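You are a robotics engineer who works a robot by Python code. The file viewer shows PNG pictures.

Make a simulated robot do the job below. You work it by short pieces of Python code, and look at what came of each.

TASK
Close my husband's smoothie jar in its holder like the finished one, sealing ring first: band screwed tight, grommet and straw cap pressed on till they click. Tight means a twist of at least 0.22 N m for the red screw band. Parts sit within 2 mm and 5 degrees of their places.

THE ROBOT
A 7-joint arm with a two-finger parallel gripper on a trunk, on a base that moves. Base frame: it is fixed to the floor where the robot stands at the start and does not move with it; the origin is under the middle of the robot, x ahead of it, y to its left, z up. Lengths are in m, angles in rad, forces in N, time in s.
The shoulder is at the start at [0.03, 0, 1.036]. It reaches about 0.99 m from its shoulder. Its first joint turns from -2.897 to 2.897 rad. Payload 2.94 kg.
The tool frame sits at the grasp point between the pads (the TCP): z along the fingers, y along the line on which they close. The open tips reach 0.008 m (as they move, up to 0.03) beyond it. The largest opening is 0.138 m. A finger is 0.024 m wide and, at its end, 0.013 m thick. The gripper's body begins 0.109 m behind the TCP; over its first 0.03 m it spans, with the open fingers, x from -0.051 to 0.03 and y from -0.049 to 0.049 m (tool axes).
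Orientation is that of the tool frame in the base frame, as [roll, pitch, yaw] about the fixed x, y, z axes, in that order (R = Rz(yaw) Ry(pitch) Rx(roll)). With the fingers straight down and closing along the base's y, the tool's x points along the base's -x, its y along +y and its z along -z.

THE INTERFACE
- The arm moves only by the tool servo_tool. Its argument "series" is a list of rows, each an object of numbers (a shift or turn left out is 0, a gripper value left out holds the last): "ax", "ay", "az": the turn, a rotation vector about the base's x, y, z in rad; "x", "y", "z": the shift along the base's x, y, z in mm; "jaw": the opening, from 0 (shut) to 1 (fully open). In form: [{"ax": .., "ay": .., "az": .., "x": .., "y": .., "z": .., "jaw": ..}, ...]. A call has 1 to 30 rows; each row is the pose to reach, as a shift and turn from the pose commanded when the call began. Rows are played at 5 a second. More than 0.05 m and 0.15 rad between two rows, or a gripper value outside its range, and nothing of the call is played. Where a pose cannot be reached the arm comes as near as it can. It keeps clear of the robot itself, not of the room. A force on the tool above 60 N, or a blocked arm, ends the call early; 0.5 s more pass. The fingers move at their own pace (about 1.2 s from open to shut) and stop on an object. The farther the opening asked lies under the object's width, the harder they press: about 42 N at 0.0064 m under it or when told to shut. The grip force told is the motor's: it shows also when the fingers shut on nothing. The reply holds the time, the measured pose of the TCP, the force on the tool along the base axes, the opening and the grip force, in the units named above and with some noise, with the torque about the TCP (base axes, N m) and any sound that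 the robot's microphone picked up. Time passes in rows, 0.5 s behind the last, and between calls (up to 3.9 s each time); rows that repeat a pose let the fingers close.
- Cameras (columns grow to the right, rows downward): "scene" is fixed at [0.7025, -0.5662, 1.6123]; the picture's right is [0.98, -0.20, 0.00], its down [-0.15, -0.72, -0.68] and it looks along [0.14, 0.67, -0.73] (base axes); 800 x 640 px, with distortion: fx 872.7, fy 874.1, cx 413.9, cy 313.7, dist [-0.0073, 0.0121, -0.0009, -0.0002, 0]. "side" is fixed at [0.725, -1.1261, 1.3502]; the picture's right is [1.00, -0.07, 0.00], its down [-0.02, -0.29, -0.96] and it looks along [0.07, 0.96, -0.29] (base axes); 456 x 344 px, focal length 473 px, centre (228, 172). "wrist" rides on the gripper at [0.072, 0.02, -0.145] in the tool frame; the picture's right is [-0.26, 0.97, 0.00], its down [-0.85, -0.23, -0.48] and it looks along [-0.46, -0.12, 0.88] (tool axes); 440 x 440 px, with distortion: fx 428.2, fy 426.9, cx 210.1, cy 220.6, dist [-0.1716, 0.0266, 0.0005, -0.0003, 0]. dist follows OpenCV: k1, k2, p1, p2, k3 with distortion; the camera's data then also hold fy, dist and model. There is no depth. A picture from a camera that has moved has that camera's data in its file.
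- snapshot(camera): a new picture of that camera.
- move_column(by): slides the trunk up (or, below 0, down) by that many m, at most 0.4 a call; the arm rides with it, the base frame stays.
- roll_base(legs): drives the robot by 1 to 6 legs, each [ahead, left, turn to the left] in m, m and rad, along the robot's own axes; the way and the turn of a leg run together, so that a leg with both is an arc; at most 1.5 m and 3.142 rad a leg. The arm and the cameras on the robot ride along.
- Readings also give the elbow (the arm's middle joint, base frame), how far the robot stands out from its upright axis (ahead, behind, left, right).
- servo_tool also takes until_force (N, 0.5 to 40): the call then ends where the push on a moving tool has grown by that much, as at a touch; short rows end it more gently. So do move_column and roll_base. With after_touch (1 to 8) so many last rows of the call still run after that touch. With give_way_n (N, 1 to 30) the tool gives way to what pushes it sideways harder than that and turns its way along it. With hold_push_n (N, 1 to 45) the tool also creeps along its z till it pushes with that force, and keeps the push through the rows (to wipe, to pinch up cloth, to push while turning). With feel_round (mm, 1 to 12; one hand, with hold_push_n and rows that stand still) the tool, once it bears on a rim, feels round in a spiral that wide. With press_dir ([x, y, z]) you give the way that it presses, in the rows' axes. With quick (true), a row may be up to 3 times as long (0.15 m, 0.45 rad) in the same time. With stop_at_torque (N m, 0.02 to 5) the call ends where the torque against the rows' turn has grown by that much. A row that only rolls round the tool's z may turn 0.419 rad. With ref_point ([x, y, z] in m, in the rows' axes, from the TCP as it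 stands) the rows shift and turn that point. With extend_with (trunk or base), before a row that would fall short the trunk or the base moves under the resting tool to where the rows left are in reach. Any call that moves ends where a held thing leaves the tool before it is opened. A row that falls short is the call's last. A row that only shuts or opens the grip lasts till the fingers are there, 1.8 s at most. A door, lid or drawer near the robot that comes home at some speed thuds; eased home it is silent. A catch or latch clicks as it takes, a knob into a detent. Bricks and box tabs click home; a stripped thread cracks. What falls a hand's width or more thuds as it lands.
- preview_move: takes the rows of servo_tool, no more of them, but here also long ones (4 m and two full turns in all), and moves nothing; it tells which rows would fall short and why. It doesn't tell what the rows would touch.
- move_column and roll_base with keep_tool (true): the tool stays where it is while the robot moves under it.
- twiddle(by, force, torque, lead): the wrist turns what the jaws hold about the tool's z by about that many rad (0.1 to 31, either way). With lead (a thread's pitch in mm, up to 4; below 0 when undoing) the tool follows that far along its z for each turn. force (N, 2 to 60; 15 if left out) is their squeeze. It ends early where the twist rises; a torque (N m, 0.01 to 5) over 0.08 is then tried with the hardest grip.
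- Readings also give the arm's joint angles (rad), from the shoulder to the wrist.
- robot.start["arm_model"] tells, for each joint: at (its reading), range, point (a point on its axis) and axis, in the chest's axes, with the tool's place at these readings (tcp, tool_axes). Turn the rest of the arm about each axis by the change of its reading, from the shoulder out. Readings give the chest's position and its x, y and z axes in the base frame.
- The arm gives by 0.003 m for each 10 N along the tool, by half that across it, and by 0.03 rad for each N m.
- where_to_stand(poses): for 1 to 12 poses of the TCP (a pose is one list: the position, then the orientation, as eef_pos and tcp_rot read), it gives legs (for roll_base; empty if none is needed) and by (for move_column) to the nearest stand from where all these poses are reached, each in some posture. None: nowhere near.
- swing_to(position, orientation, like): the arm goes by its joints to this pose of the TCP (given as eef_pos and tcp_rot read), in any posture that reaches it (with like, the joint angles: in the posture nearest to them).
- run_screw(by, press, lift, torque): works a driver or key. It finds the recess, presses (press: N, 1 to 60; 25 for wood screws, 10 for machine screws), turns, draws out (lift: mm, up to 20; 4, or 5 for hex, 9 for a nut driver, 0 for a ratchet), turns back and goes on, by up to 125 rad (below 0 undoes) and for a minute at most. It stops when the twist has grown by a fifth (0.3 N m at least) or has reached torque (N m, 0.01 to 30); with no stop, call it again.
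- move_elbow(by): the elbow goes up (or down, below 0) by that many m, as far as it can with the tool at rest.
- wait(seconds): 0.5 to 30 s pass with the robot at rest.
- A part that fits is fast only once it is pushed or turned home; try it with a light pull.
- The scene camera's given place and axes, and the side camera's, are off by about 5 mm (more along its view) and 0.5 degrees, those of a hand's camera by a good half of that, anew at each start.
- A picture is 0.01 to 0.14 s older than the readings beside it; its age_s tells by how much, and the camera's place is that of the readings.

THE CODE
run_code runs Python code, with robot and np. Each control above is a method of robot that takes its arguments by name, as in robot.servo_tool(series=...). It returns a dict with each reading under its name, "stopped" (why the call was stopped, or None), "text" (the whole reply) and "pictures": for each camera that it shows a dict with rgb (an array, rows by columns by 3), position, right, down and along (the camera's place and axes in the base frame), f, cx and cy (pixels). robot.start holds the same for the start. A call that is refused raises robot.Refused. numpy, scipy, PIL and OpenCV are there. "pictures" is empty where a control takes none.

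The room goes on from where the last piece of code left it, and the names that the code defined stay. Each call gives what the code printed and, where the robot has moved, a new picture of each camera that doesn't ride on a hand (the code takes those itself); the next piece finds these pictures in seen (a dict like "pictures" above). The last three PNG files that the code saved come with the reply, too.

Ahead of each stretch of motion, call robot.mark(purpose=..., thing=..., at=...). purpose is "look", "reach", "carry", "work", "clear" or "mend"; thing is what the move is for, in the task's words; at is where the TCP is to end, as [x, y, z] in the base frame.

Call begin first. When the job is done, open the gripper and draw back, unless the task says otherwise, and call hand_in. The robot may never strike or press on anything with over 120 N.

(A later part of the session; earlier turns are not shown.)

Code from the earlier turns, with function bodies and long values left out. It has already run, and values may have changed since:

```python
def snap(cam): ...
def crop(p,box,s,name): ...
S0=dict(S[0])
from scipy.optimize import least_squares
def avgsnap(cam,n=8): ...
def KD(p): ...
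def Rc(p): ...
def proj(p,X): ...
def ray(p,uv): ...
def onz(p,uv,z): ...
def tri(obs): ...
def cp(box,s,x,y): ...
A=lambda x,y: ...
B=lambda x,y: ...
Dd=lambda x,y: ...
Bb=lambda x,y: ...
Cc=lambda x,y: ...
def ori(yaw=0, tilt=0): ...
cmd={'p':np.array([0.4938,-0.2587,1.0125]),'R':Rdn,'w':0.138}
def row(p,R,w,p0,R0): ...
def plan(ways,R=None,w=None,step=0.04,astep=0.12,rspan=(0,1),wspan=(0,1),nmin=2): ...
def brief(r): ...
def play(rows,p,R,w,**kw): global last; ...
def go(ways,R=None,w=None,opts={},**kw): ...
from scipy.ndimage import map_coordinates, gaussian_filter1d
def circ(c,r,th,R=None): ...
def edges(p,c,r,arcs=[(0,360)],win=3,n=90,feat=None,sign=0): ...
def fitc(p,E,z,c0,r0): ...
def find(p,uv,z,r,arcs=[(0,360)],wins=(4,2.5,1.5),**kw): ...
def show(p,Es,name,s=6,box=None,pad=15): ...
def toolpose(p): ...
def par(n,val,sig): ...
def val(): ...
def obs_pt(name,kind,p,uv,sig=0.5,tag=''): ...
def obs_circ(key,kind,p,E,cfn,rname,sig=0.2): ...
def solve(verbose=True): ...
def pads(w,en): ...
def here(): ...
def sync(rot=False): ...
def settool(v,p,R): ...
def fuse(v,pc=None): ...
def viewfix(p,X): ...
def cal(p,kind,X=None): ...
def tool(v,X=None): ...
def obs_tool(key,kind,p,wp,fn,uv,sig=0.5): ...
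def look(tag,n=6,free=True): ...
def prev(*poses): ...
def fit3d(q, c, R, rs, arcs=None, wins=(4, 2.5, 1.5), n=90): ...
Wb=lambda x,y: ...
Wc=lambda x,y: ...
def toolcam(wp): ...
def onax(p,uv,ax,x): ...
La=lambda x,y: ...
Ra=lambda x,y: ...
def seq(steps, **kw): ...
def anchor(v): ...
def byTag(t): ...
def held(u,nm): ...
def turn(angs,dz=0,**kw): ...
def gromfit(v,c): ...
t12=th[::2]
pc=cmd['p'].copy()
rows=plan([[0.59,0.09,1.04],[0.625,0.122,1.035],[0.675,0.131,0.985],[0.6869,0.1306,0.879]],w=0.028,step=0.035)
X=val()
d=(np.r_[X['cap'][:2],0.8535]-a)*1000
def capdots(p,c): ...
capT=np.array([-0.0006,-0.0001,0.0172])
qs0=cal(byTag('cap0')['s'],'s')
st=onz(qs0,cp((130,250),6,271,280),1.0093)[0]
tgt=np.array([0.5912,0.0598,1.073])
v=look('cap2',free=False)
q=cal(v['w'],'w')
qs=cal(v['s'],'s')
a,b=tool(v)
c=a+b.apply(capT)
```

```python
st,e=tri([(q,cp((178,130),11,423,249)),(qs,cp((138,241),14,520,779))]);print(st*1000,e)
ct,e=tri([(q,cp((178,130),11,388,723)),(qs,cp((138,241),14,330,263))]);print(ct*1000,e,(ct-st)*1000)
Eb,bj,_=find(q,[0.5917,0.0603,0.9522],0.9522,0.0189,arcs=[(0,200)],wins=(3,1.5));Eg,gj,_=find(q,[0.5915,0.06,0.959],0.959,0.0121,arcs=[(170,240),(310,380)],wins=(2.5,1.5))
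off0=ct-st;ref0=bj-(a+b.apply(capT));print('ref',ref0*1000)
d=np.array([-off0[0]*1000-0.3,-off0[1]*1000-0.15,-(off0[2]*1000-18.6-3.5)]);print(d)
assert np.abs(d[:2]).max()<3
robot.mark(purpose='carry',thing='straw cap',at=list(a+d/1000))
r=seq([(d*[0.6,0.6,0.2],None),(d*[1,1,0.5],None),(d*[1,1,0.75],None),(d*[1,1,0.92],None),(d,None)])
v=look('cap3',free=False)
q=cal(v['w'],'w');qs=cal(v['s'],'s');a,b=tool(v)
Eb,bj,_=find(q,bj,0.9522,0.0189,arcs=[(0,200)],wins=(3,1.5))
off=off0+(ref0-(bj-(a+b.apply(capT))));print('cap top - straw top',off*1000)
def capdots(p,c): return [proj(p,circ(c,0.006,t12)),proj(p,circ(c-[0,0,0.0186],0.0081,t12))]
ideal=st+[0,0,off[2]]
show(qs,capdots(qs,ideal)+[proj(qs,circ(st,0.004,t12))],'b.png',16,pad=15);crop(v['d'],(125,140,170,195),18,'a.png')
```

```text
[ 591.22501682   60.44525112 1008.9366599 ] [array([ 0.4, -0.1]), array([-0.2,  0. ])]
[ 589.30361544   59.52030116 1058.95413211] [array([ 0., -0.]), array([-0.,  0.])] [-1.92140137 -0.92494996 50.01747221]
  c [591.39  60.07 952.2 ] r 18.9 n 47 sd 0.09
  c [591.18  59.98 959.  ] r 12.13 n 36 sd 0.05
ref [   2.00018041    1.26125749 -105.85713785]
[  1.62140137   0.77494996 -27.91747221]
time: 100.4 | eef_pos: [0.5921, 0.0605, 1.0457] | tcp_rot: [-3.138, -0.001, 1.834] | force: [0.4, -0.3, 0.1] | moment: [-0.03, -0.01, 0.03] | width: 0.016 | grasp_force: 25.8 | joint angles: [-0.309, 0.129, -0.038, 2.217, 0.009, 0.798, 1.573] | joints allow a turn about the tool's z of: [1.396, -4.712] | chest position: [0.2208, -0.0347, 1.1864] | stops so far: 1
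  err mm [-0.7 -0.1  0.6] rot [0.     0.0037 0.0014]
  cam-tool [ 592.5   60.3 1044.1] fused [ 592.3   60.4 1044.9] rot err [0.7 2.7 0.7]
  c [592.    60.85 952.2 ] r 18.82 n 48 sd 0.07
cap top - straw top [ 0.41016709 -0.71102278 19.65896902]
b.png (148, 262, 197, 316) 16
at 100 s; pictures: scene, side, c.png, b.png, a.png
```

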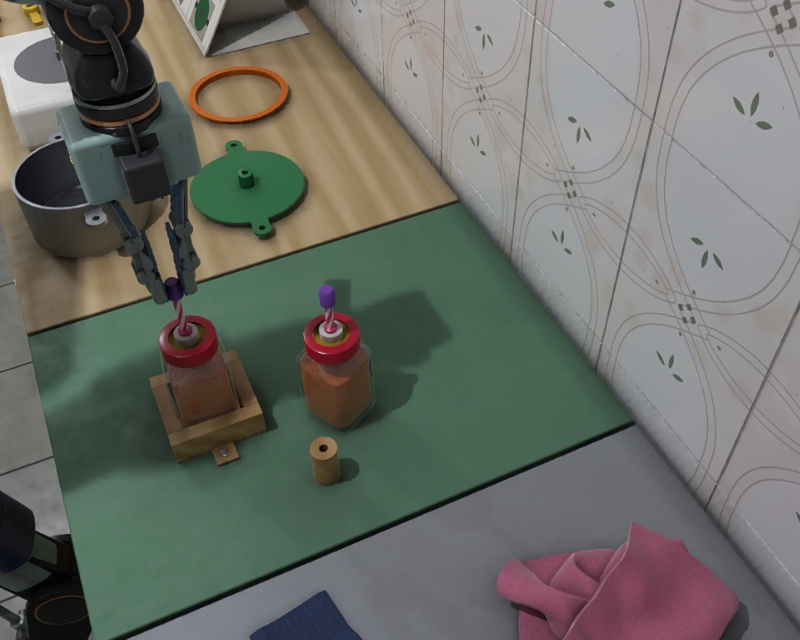

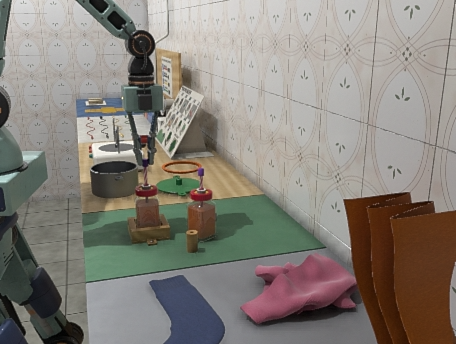

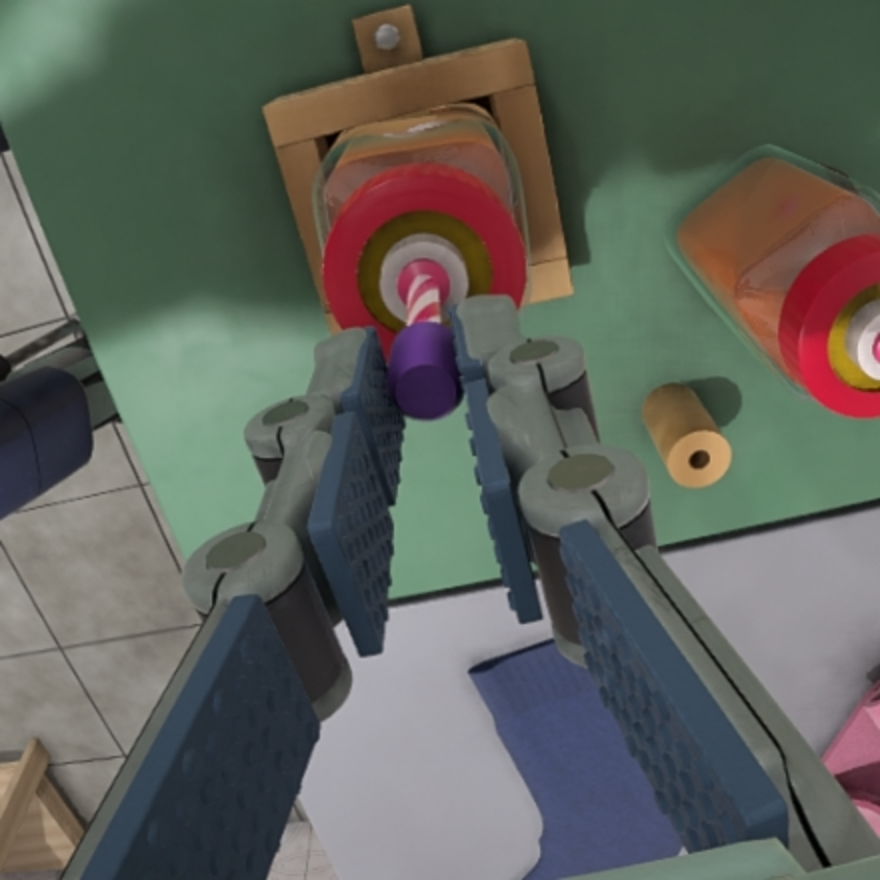

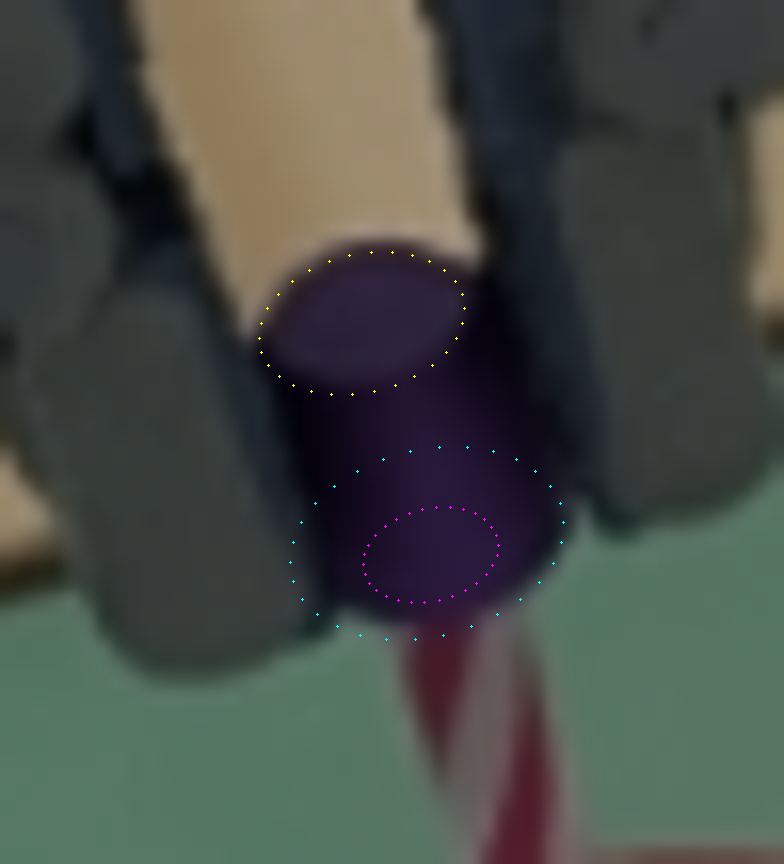

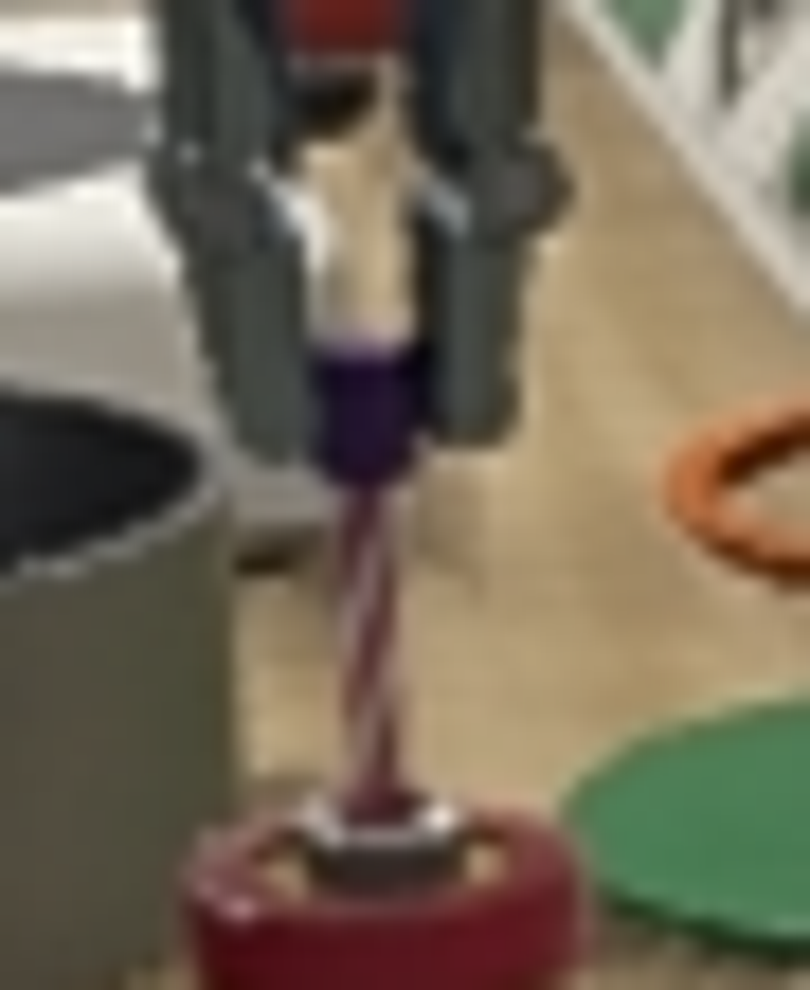

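```python
robot.mark(purpose='carry',thing='straw cap',at=[0.5915,0.0607,1.032])
pc=cmd['p']+np.array([-0.00035,0.0003,0])
r=seq([([-0.35,0.3,z],None) for z in (-1,-3,-5.5,-8.5,-11,-13,-14.5)],until_force=4)
v=look('cap4',free=False)
qs=cal(v['s'],'s');X=val()
ideal=np.r_[st[:2],0.959+X['fcap'][2]-X['fgrom'][2]]
show(qs,capdots(qs,ideal),'b.png',14,pad=25);crop(v['d'],(120,145,220,220),12,'a.png')
```

```text
STOP: stopped in row 7: the force on the tool changed by as much as was asked; the commanded pose now lies on the row's line, as far along as the tool got
time: 102.5 | eef_pos: [0.5924, 0.061, 1.0327] | tcp_rot: [-3.138, 0.001, 1.834] | force: [-0.4, -0.1, 1.8] | moment: [-0.04, 0.0, -0.02] | width: 0.016 | grasp_force: 26.0 | joint angles: [-0.309, 0.157, -0.037, 2.229, 0.009, 0.759, 1.574] | joints allow a turn about the tool's z of: [1.571, -4.712] | chest position: [0.2206, -0.0348, 1.1864] | stops so far: 1 | stopped in row 7: the force on the tool changed by as much as was asked; the commanded pose now lies on the row's line, as far along as the tool got
  err mm [-0.1  0.1  2.1] rot [-0.0019  0.0032  0.0014]
  cam-tool [ 592.6   61.4 1033.8] fused [ 592.5   61.2 1033.2] rot err [-0.2  2.4  1.2]
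b.png (141, 261, 210, 335) 14
at 103 s; pictures: scene, side, c.png, b.png, a.png
```

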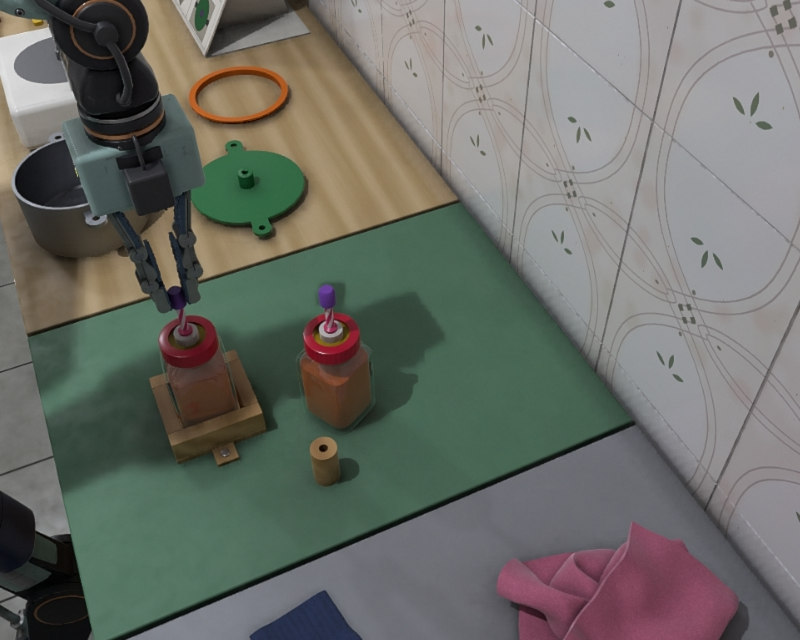

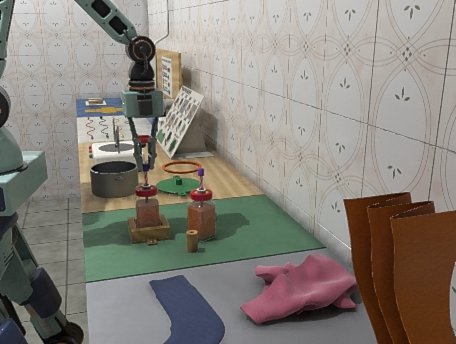

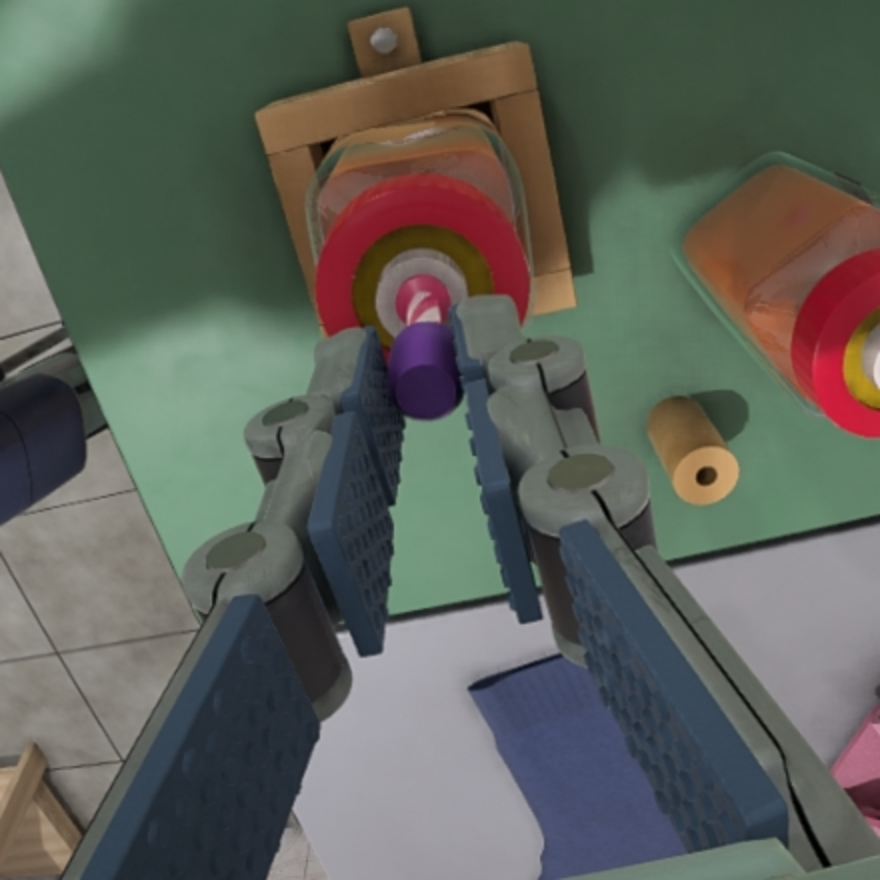

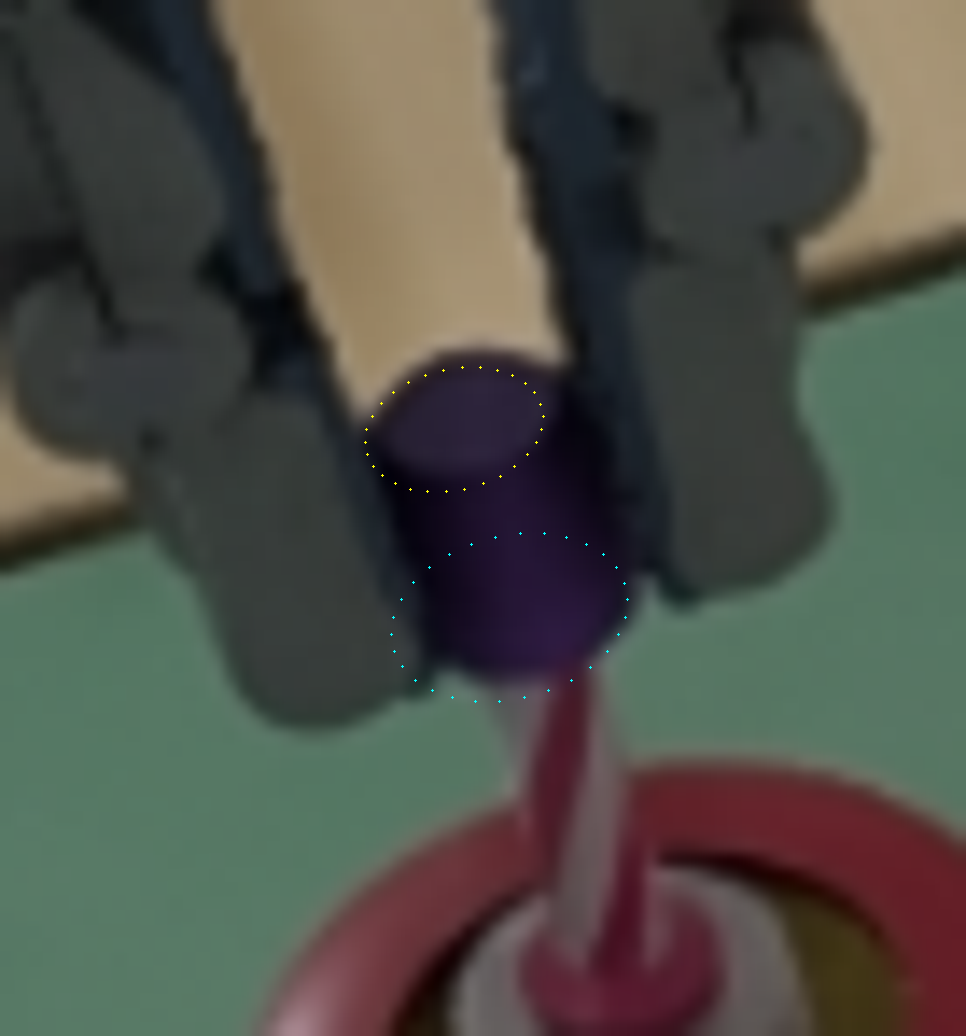

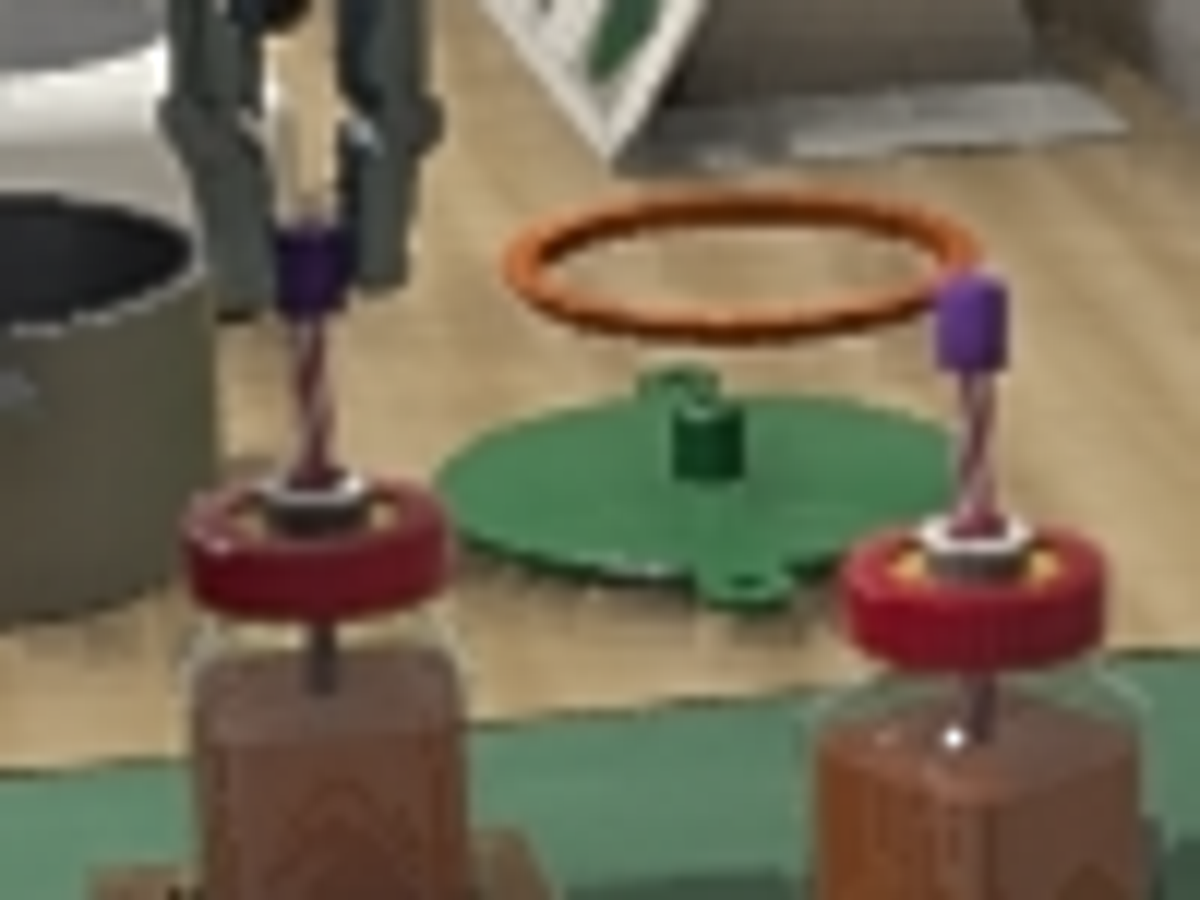

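```python
cmd['p']=np.array([pc[0],pc[1],1.0325])
robot.mark(purpose='work',thing='straw cap',at=[0.592,0.0607,1.031])
r=seq([([-0.4,0,z],None) for z in (-1.2,-2.5,-3.8,-5,-6)])
v=look('cap5',free=False)
qs=cal(v['s'],'s');show(qs,capdots(qs,ideal),'b.png',14,pad=25)
```

```text
time: 103.8 | eef_pos: [0.592, 0.0606, 1.0322] | tcp_rot: [-3.138, 0.001, 1.835] | force: [-1.7, -1.0, 10.7] | moment: [0.01, 0.1, 0.0] | width: 0.016 | grasp_force: 25.7 | joint angles: [-0.309, 0.161, -0.037, 2.231, 0.01, 0.752, 1.573] | joints allow a turn about the tool's z of: [1.571, -4.712] | chest position: [0.22, -0.036, 1.1862] | heard: snap | stops so far: 1
  err mm [-0.1 -0.3  5.7] rot [-0.0019  0.0032  0.0024]
  cam-tool [ 592.3   61.7 1031.4] fused [ 592.1   61.2 1031.8] rot err [0.1 2.1 0.9]
b.png (141, 261, 210, 335) 14
at 104 s; pictures: scene, side, c.png, b.png
```

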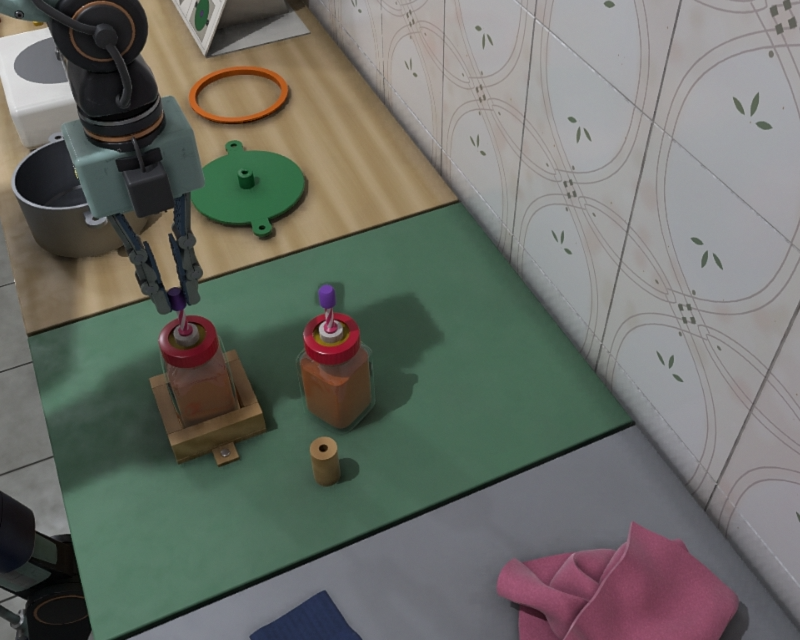

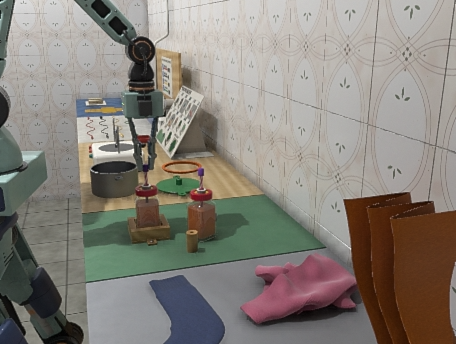

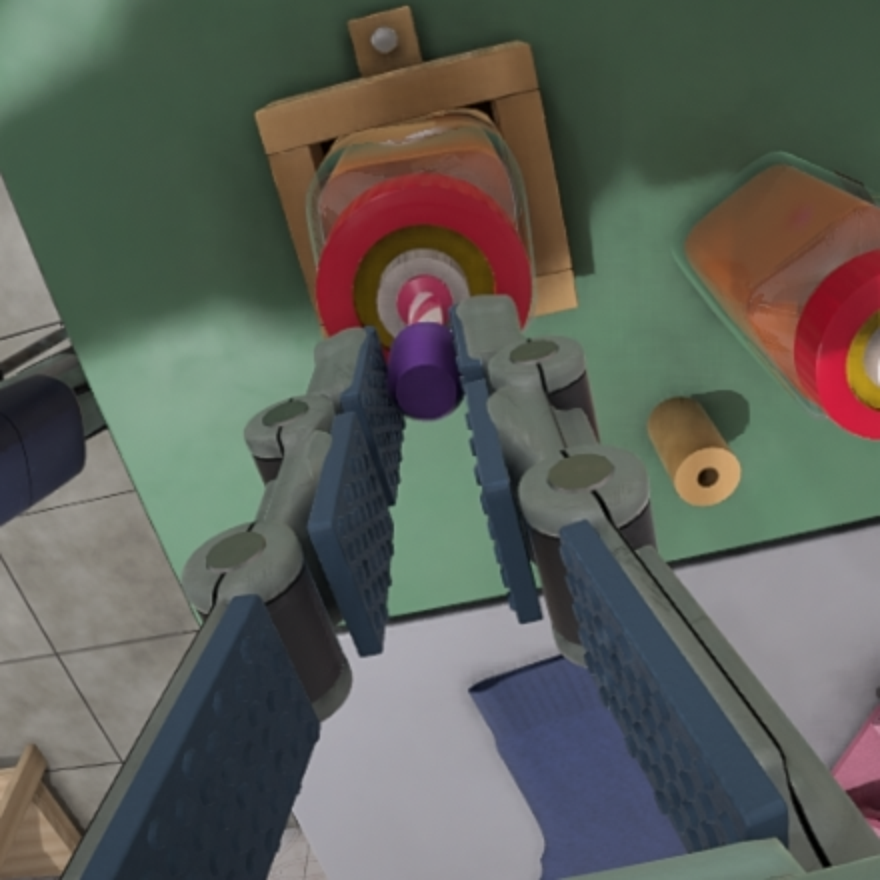

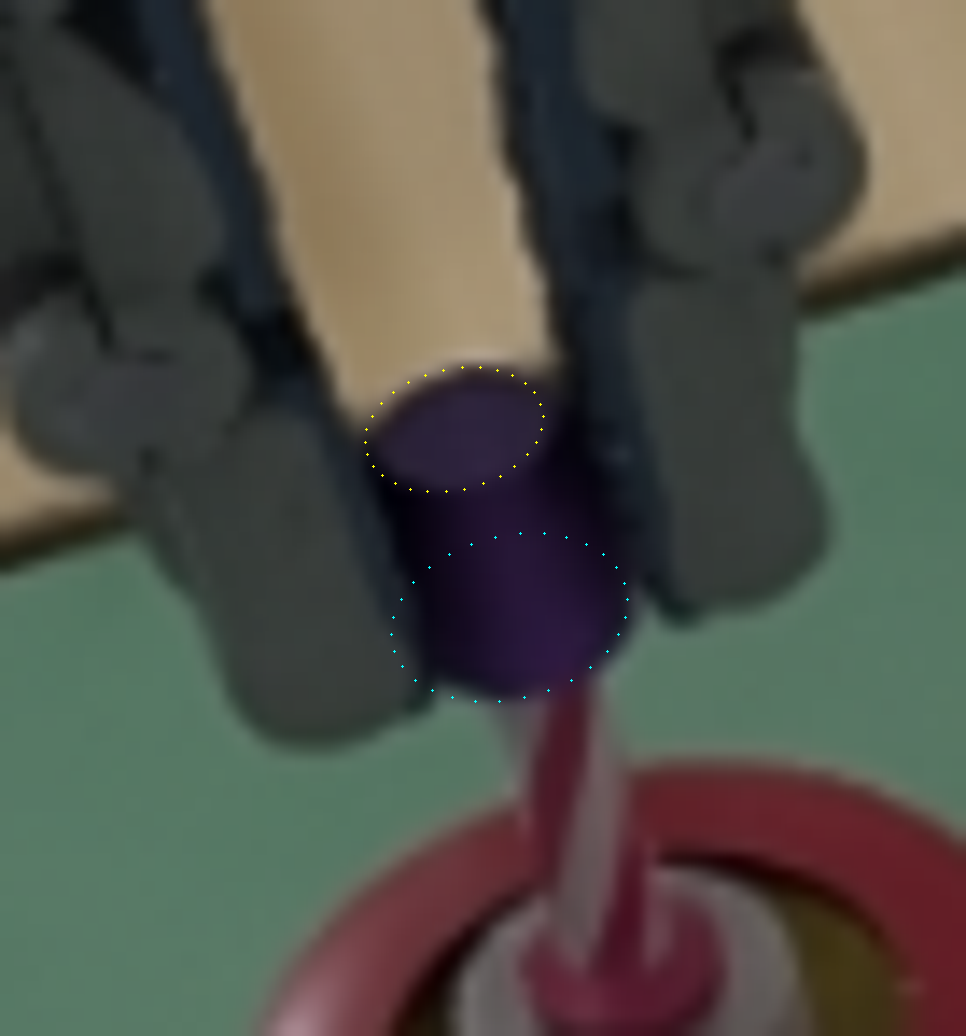

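```python
robot.mark(purpose='work',thing='straw cap',at=[0.592,0.0607,1.033])
r=seq([([-0.3,-0.2,z],None) for z in (2.8,5,6.3)])
v=look('cap6',free=False)
def shift(p0,p1,box):
    x0,y0,x1,y1=box;yy,xx=np.mgrid[y0:y1,x0:x1];A_=p0['rgb'][y0:y1,x0:x1].astype(float);I=p1['rgb'].astype(float)
    f=lambda s:(np.stack([map_coordinates(I[...,k],[yy+s[1],xx+s[0]],order=1) for k in range(3)],-1)*s[2]-A_).ravel()
    return least_squares(f,[-0.1,-0.3,1],loss='soft_l1',f_scale=3).x.round(2)
u=byTag('cap5')
for nm,box in dict(cap=(170,288,184,311),straw=(178,313,187,327),band=(165,350,200,367)).items():print(nm,shift(u['s'],v['s'],box))
qs=cal(v['s'],'s');show(qs,capdots(qs,ideal),'b.png',14,pad=25)
```

```text
time: 104.9 | eef_pos: [0.5902, 0.0607, 1.0343] | tcp_rot: [-3.138, 0.001, 1.835] | force: [0.3, -0.7, -0.3] | moment: [-0.02, -0.02, -0.04] | width: 0.016 | grasp_force: 25.5 | joint angles: [-0.311, 0.15, -0.037, 2.234, 0.007, 0.757, 1.576] | joints allow a turn about the tool's z of: [1.396, -4.712] | chest position: [0.2207, -0.0343, 1.1859] | stops so far: 1
  err mm [-1.6  0.   1.5] rot [-0.0019  0.0032  0.0024]
  cam-tool [ 590.6   59.9 1033.5] fused [ 590.4   60.3 1033.9] rot err [-0.8  2.3  0.9]
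cap [-1.68 -1.08  0.99]
straw [-1.52 -0.37  0.94]
band [-0.07 -0.05  1.  ]
b.png (141, 261, 210, 335) 14
at 105 s; pictures: scene, side, c.png, b.png
```

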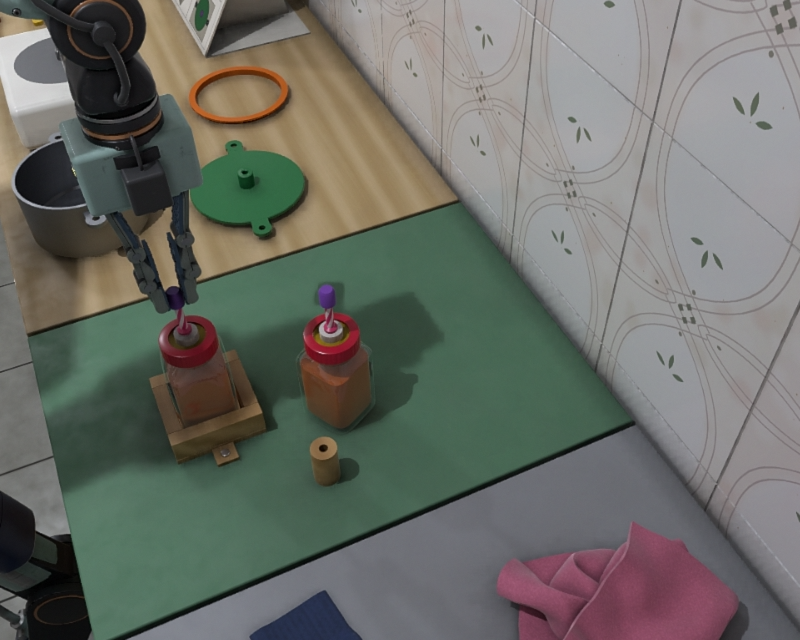

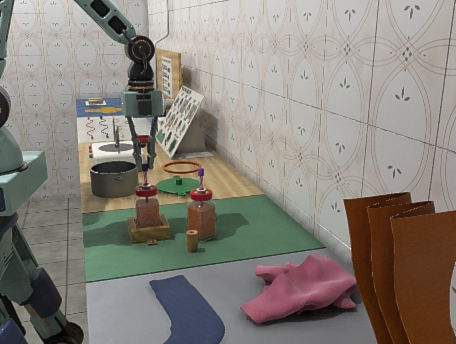

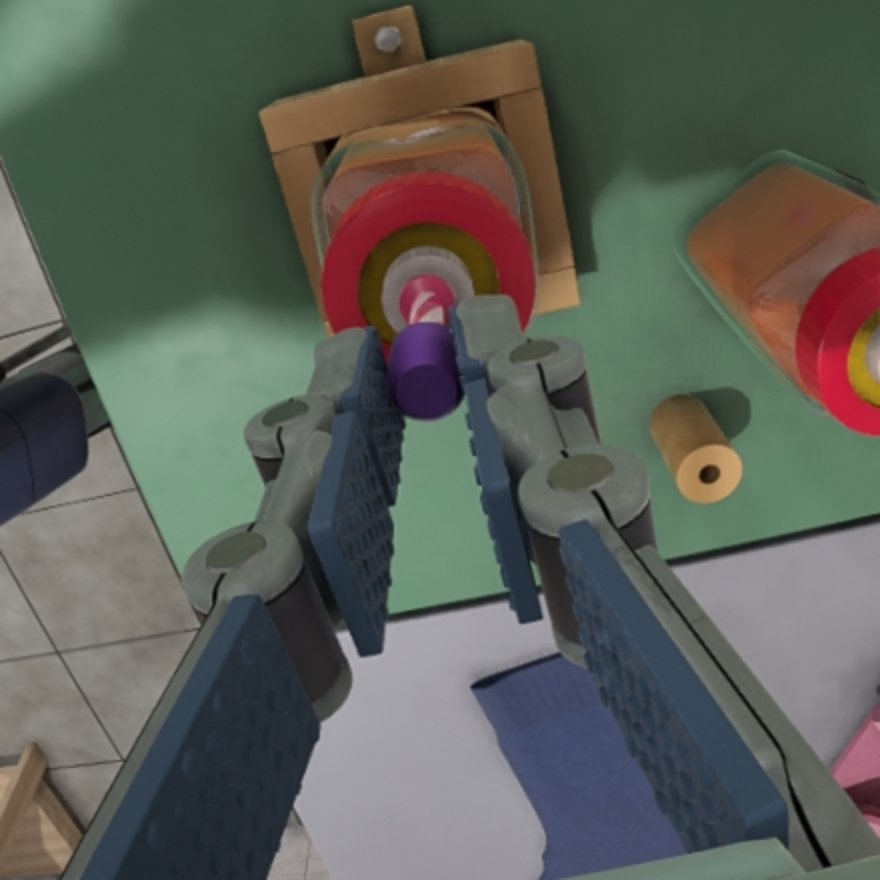

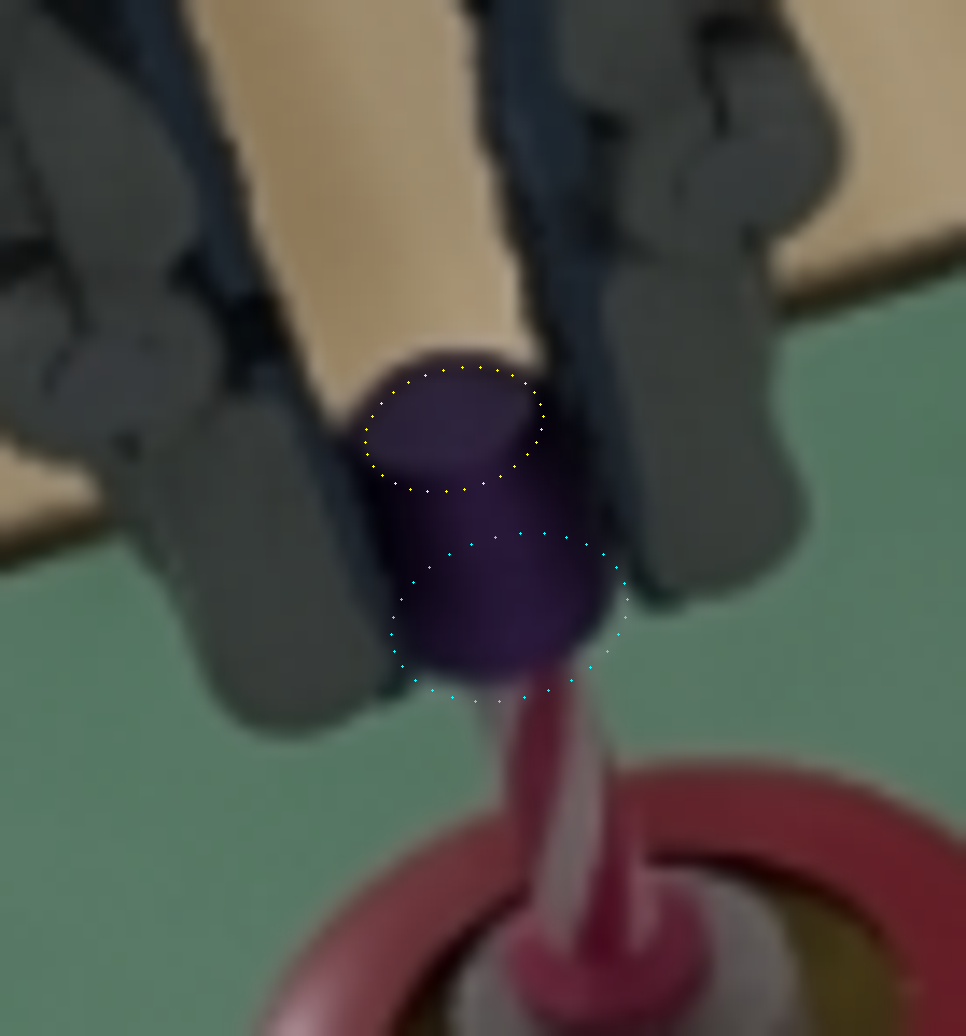

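```python
robot.mark(purpose='clear',thing='straw cap',at=[0.59,0.075,1.135])
r=seq([([0.4,0,-1.2],None),([0.4,0,-1.2],0.024),([0.4,0,2],0.036),([0.4,0,14],0.05),([0,2,38],0.065),([-0.5,7,66],0.08),([-1,12,90],0.09),([-1.5,14,102],0.09)])
v=look('end',free=False)
q=cal(v['w'],'w');qs=cal(v['s'],'s')
show(qs,capdots(qs,ideal)+[proj(qs,circ([0.5916,0.0599,0.959],0.0121,t12))],'b.png',6,box=(135,270,385,475))
show(q,capdots(q,ideal)+[proj(q,circ([0.5916,0.0599,0.959],0.0121,t12))],'c.png',8,pad=45);crop(v['d'],(120,145,225,255),10,'a.png')
for nm,box in dict(finished=(305,283,362,365),stand=(308,455,342,487)).items():print(nm,shift(S0,v['s'],box))
```

```text
time: 107.3 | eef_pos: [0.5901, 0.0744, 1.1372] | tcp_rot: [-3.141, -0.001, 1.835] | force: [-0.5, 0.0, 1.0] | moment: [0.02, 0.05, 0.01] | width: 0.0899 | grasp_force: 0.1 | joint angles: [-0.33, -0.007, -0.017, 2.075, 0.0, 1.073, 1.62] | joints allow a turn about the tool's z of: [1.396, -4.538] | chest position: [0.2207, -0.0342, 1.1859] | stops so far: 1
  err mm [-0.2 -0.3  2.4] rot [0.0008 0.0008 0.0024]
  cam-tool [ 589.9   73.9 1137.3] fused [ 590.    74.1 1137.3] rot err [1.  0.8 0.8]
b.png (135, 270, 385, 475) 6
c.png (152, 63, 274, 200) 8
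finished [0.02 0.   1.02]
stand [-0.04  0.11  1.01]
at 107 s; pictures: scene, side, b.png, c.png, a.png
```

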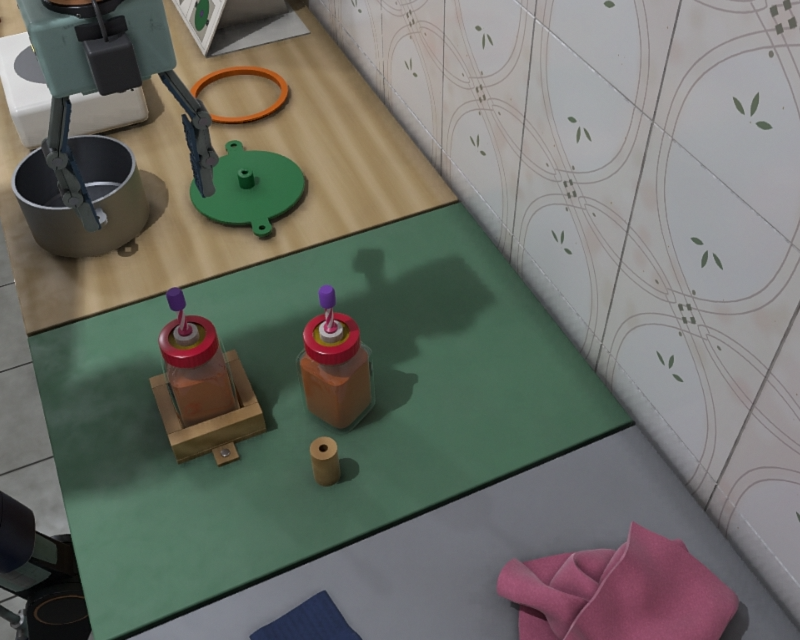

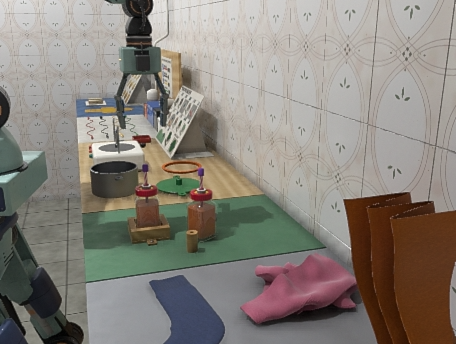

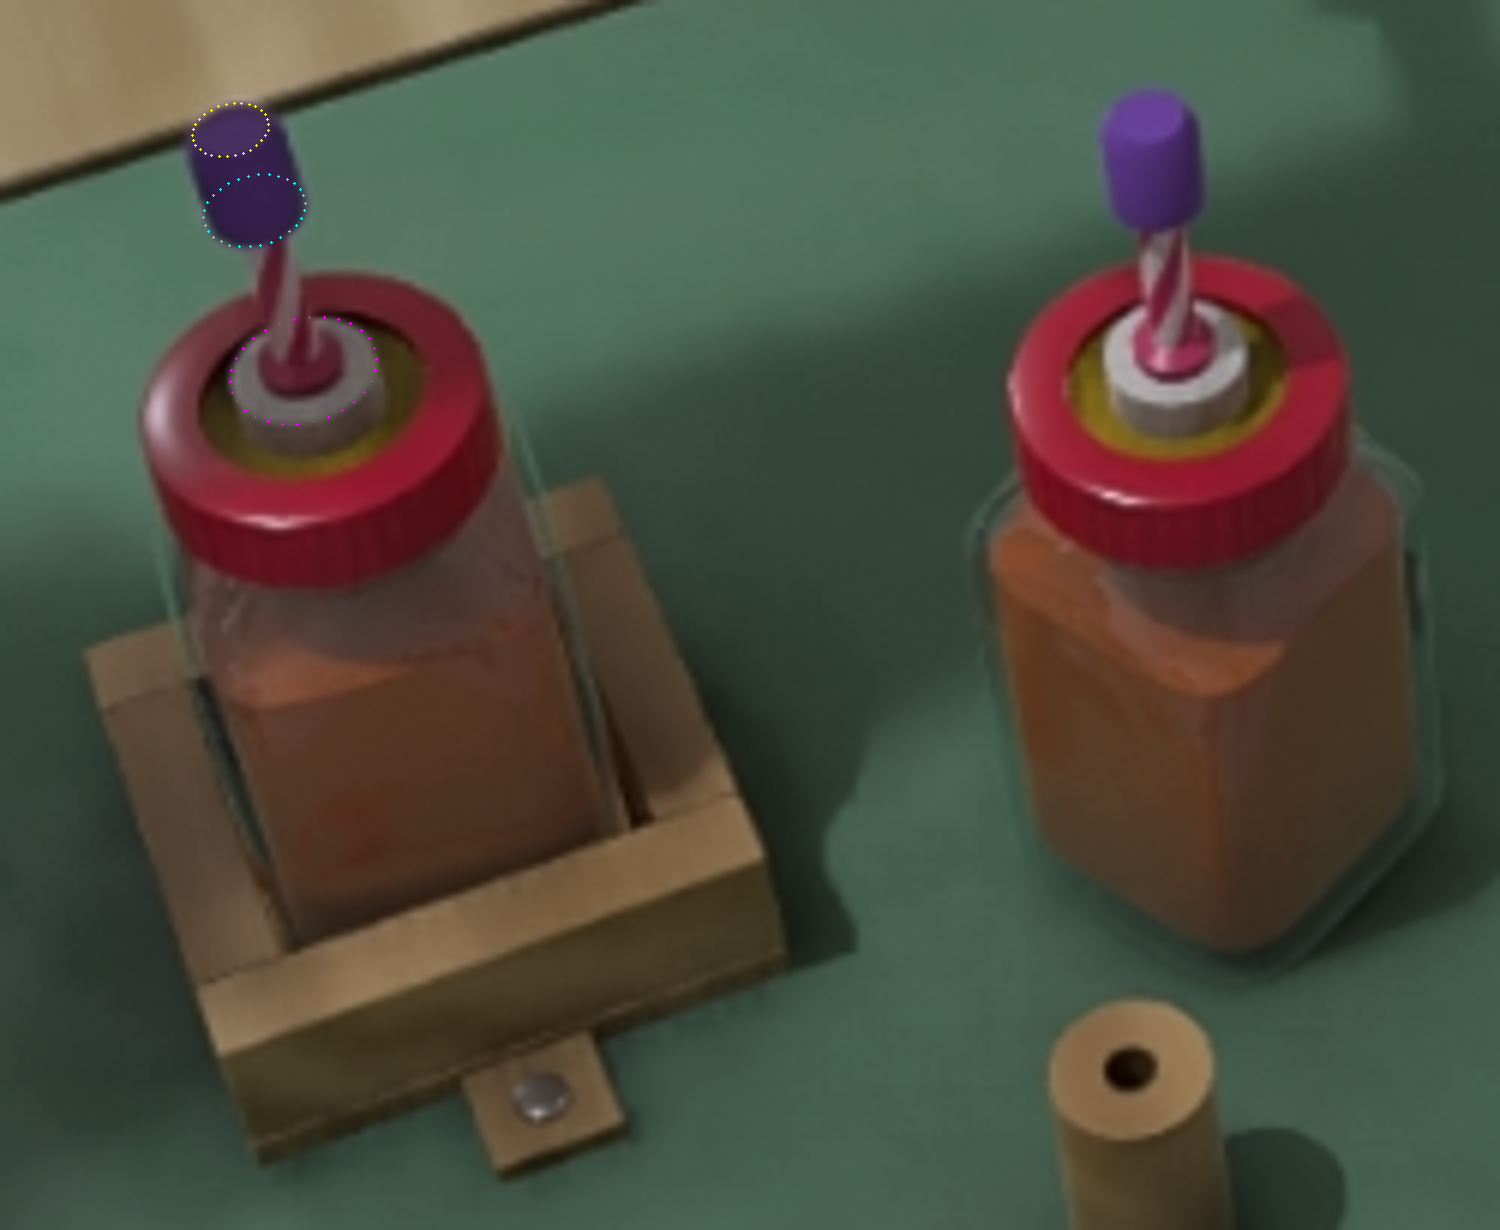

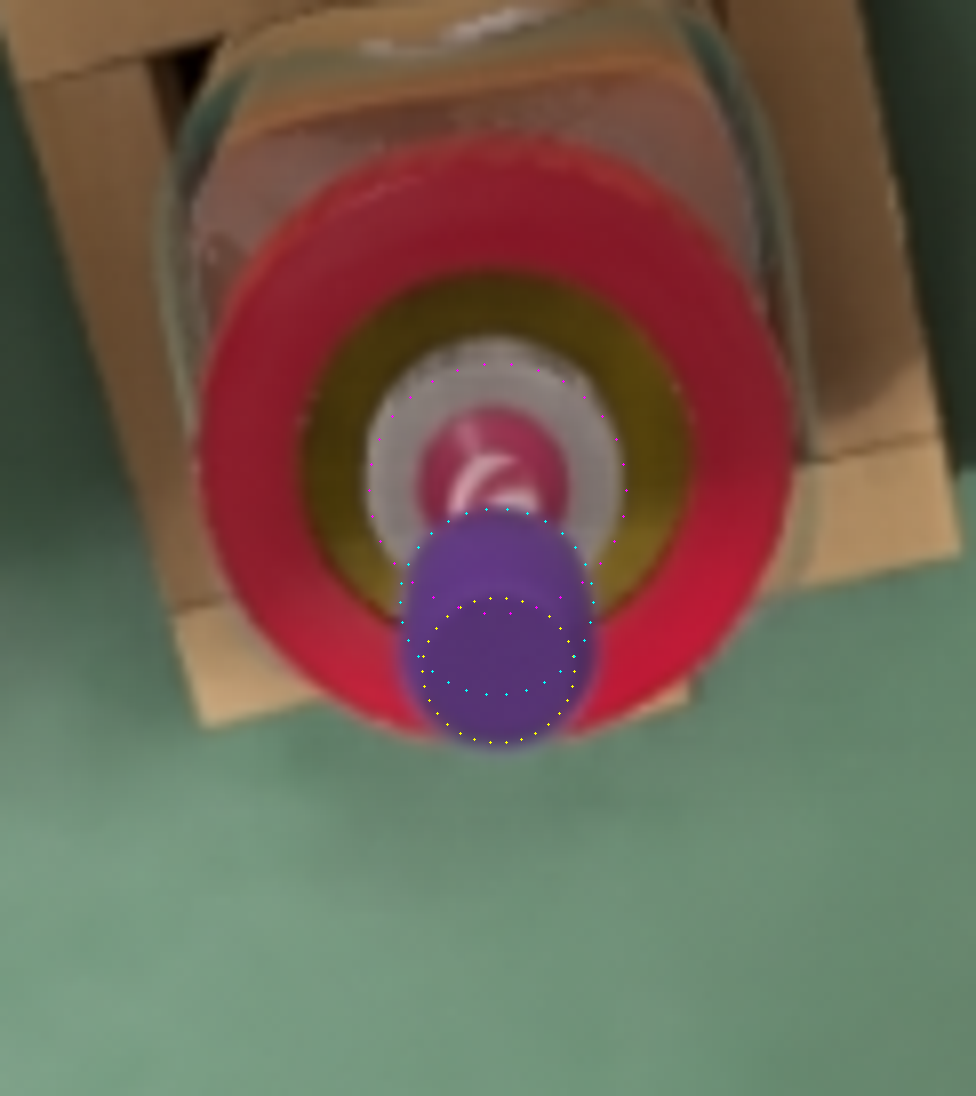

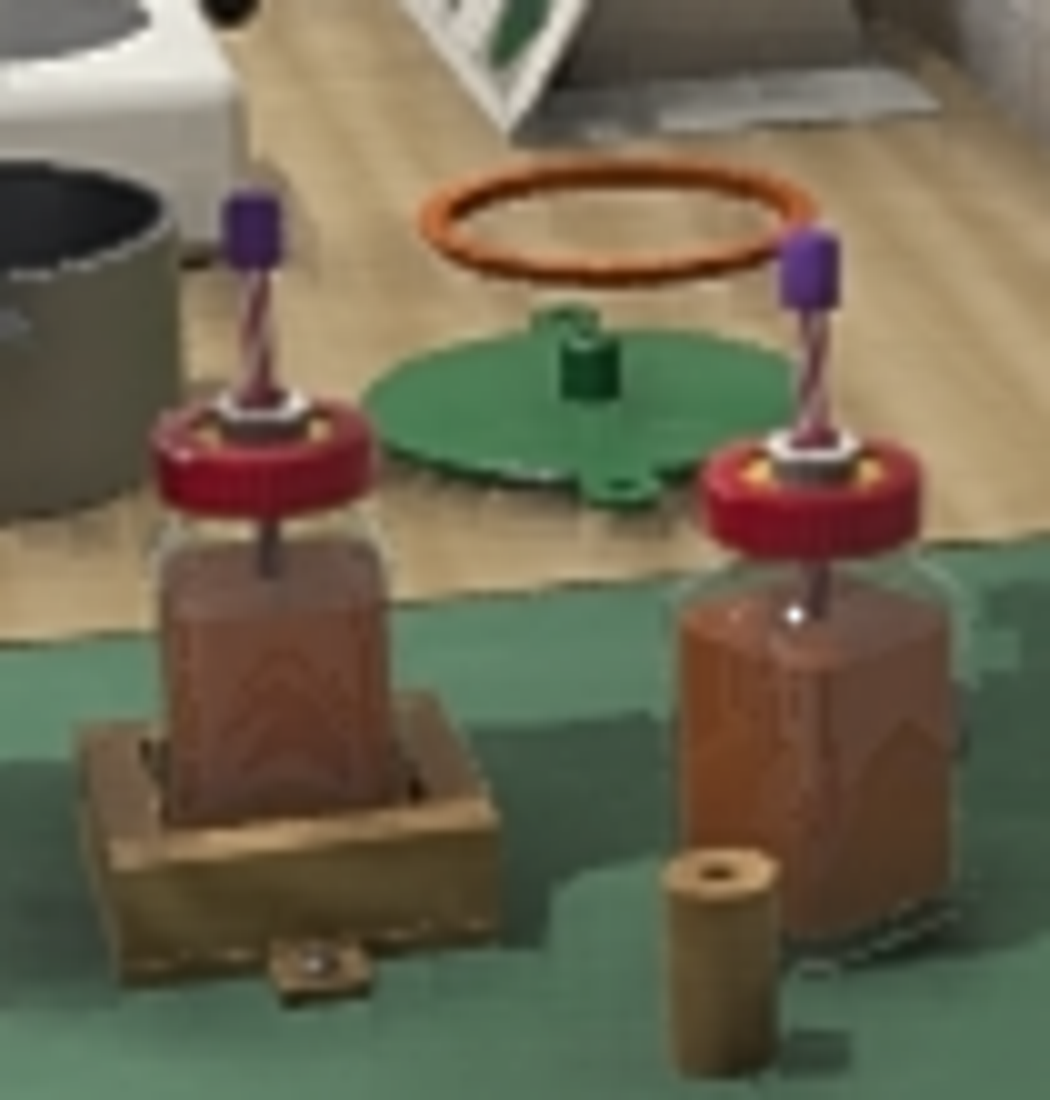

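Request:
hand_in()

```text
Handed in.
```

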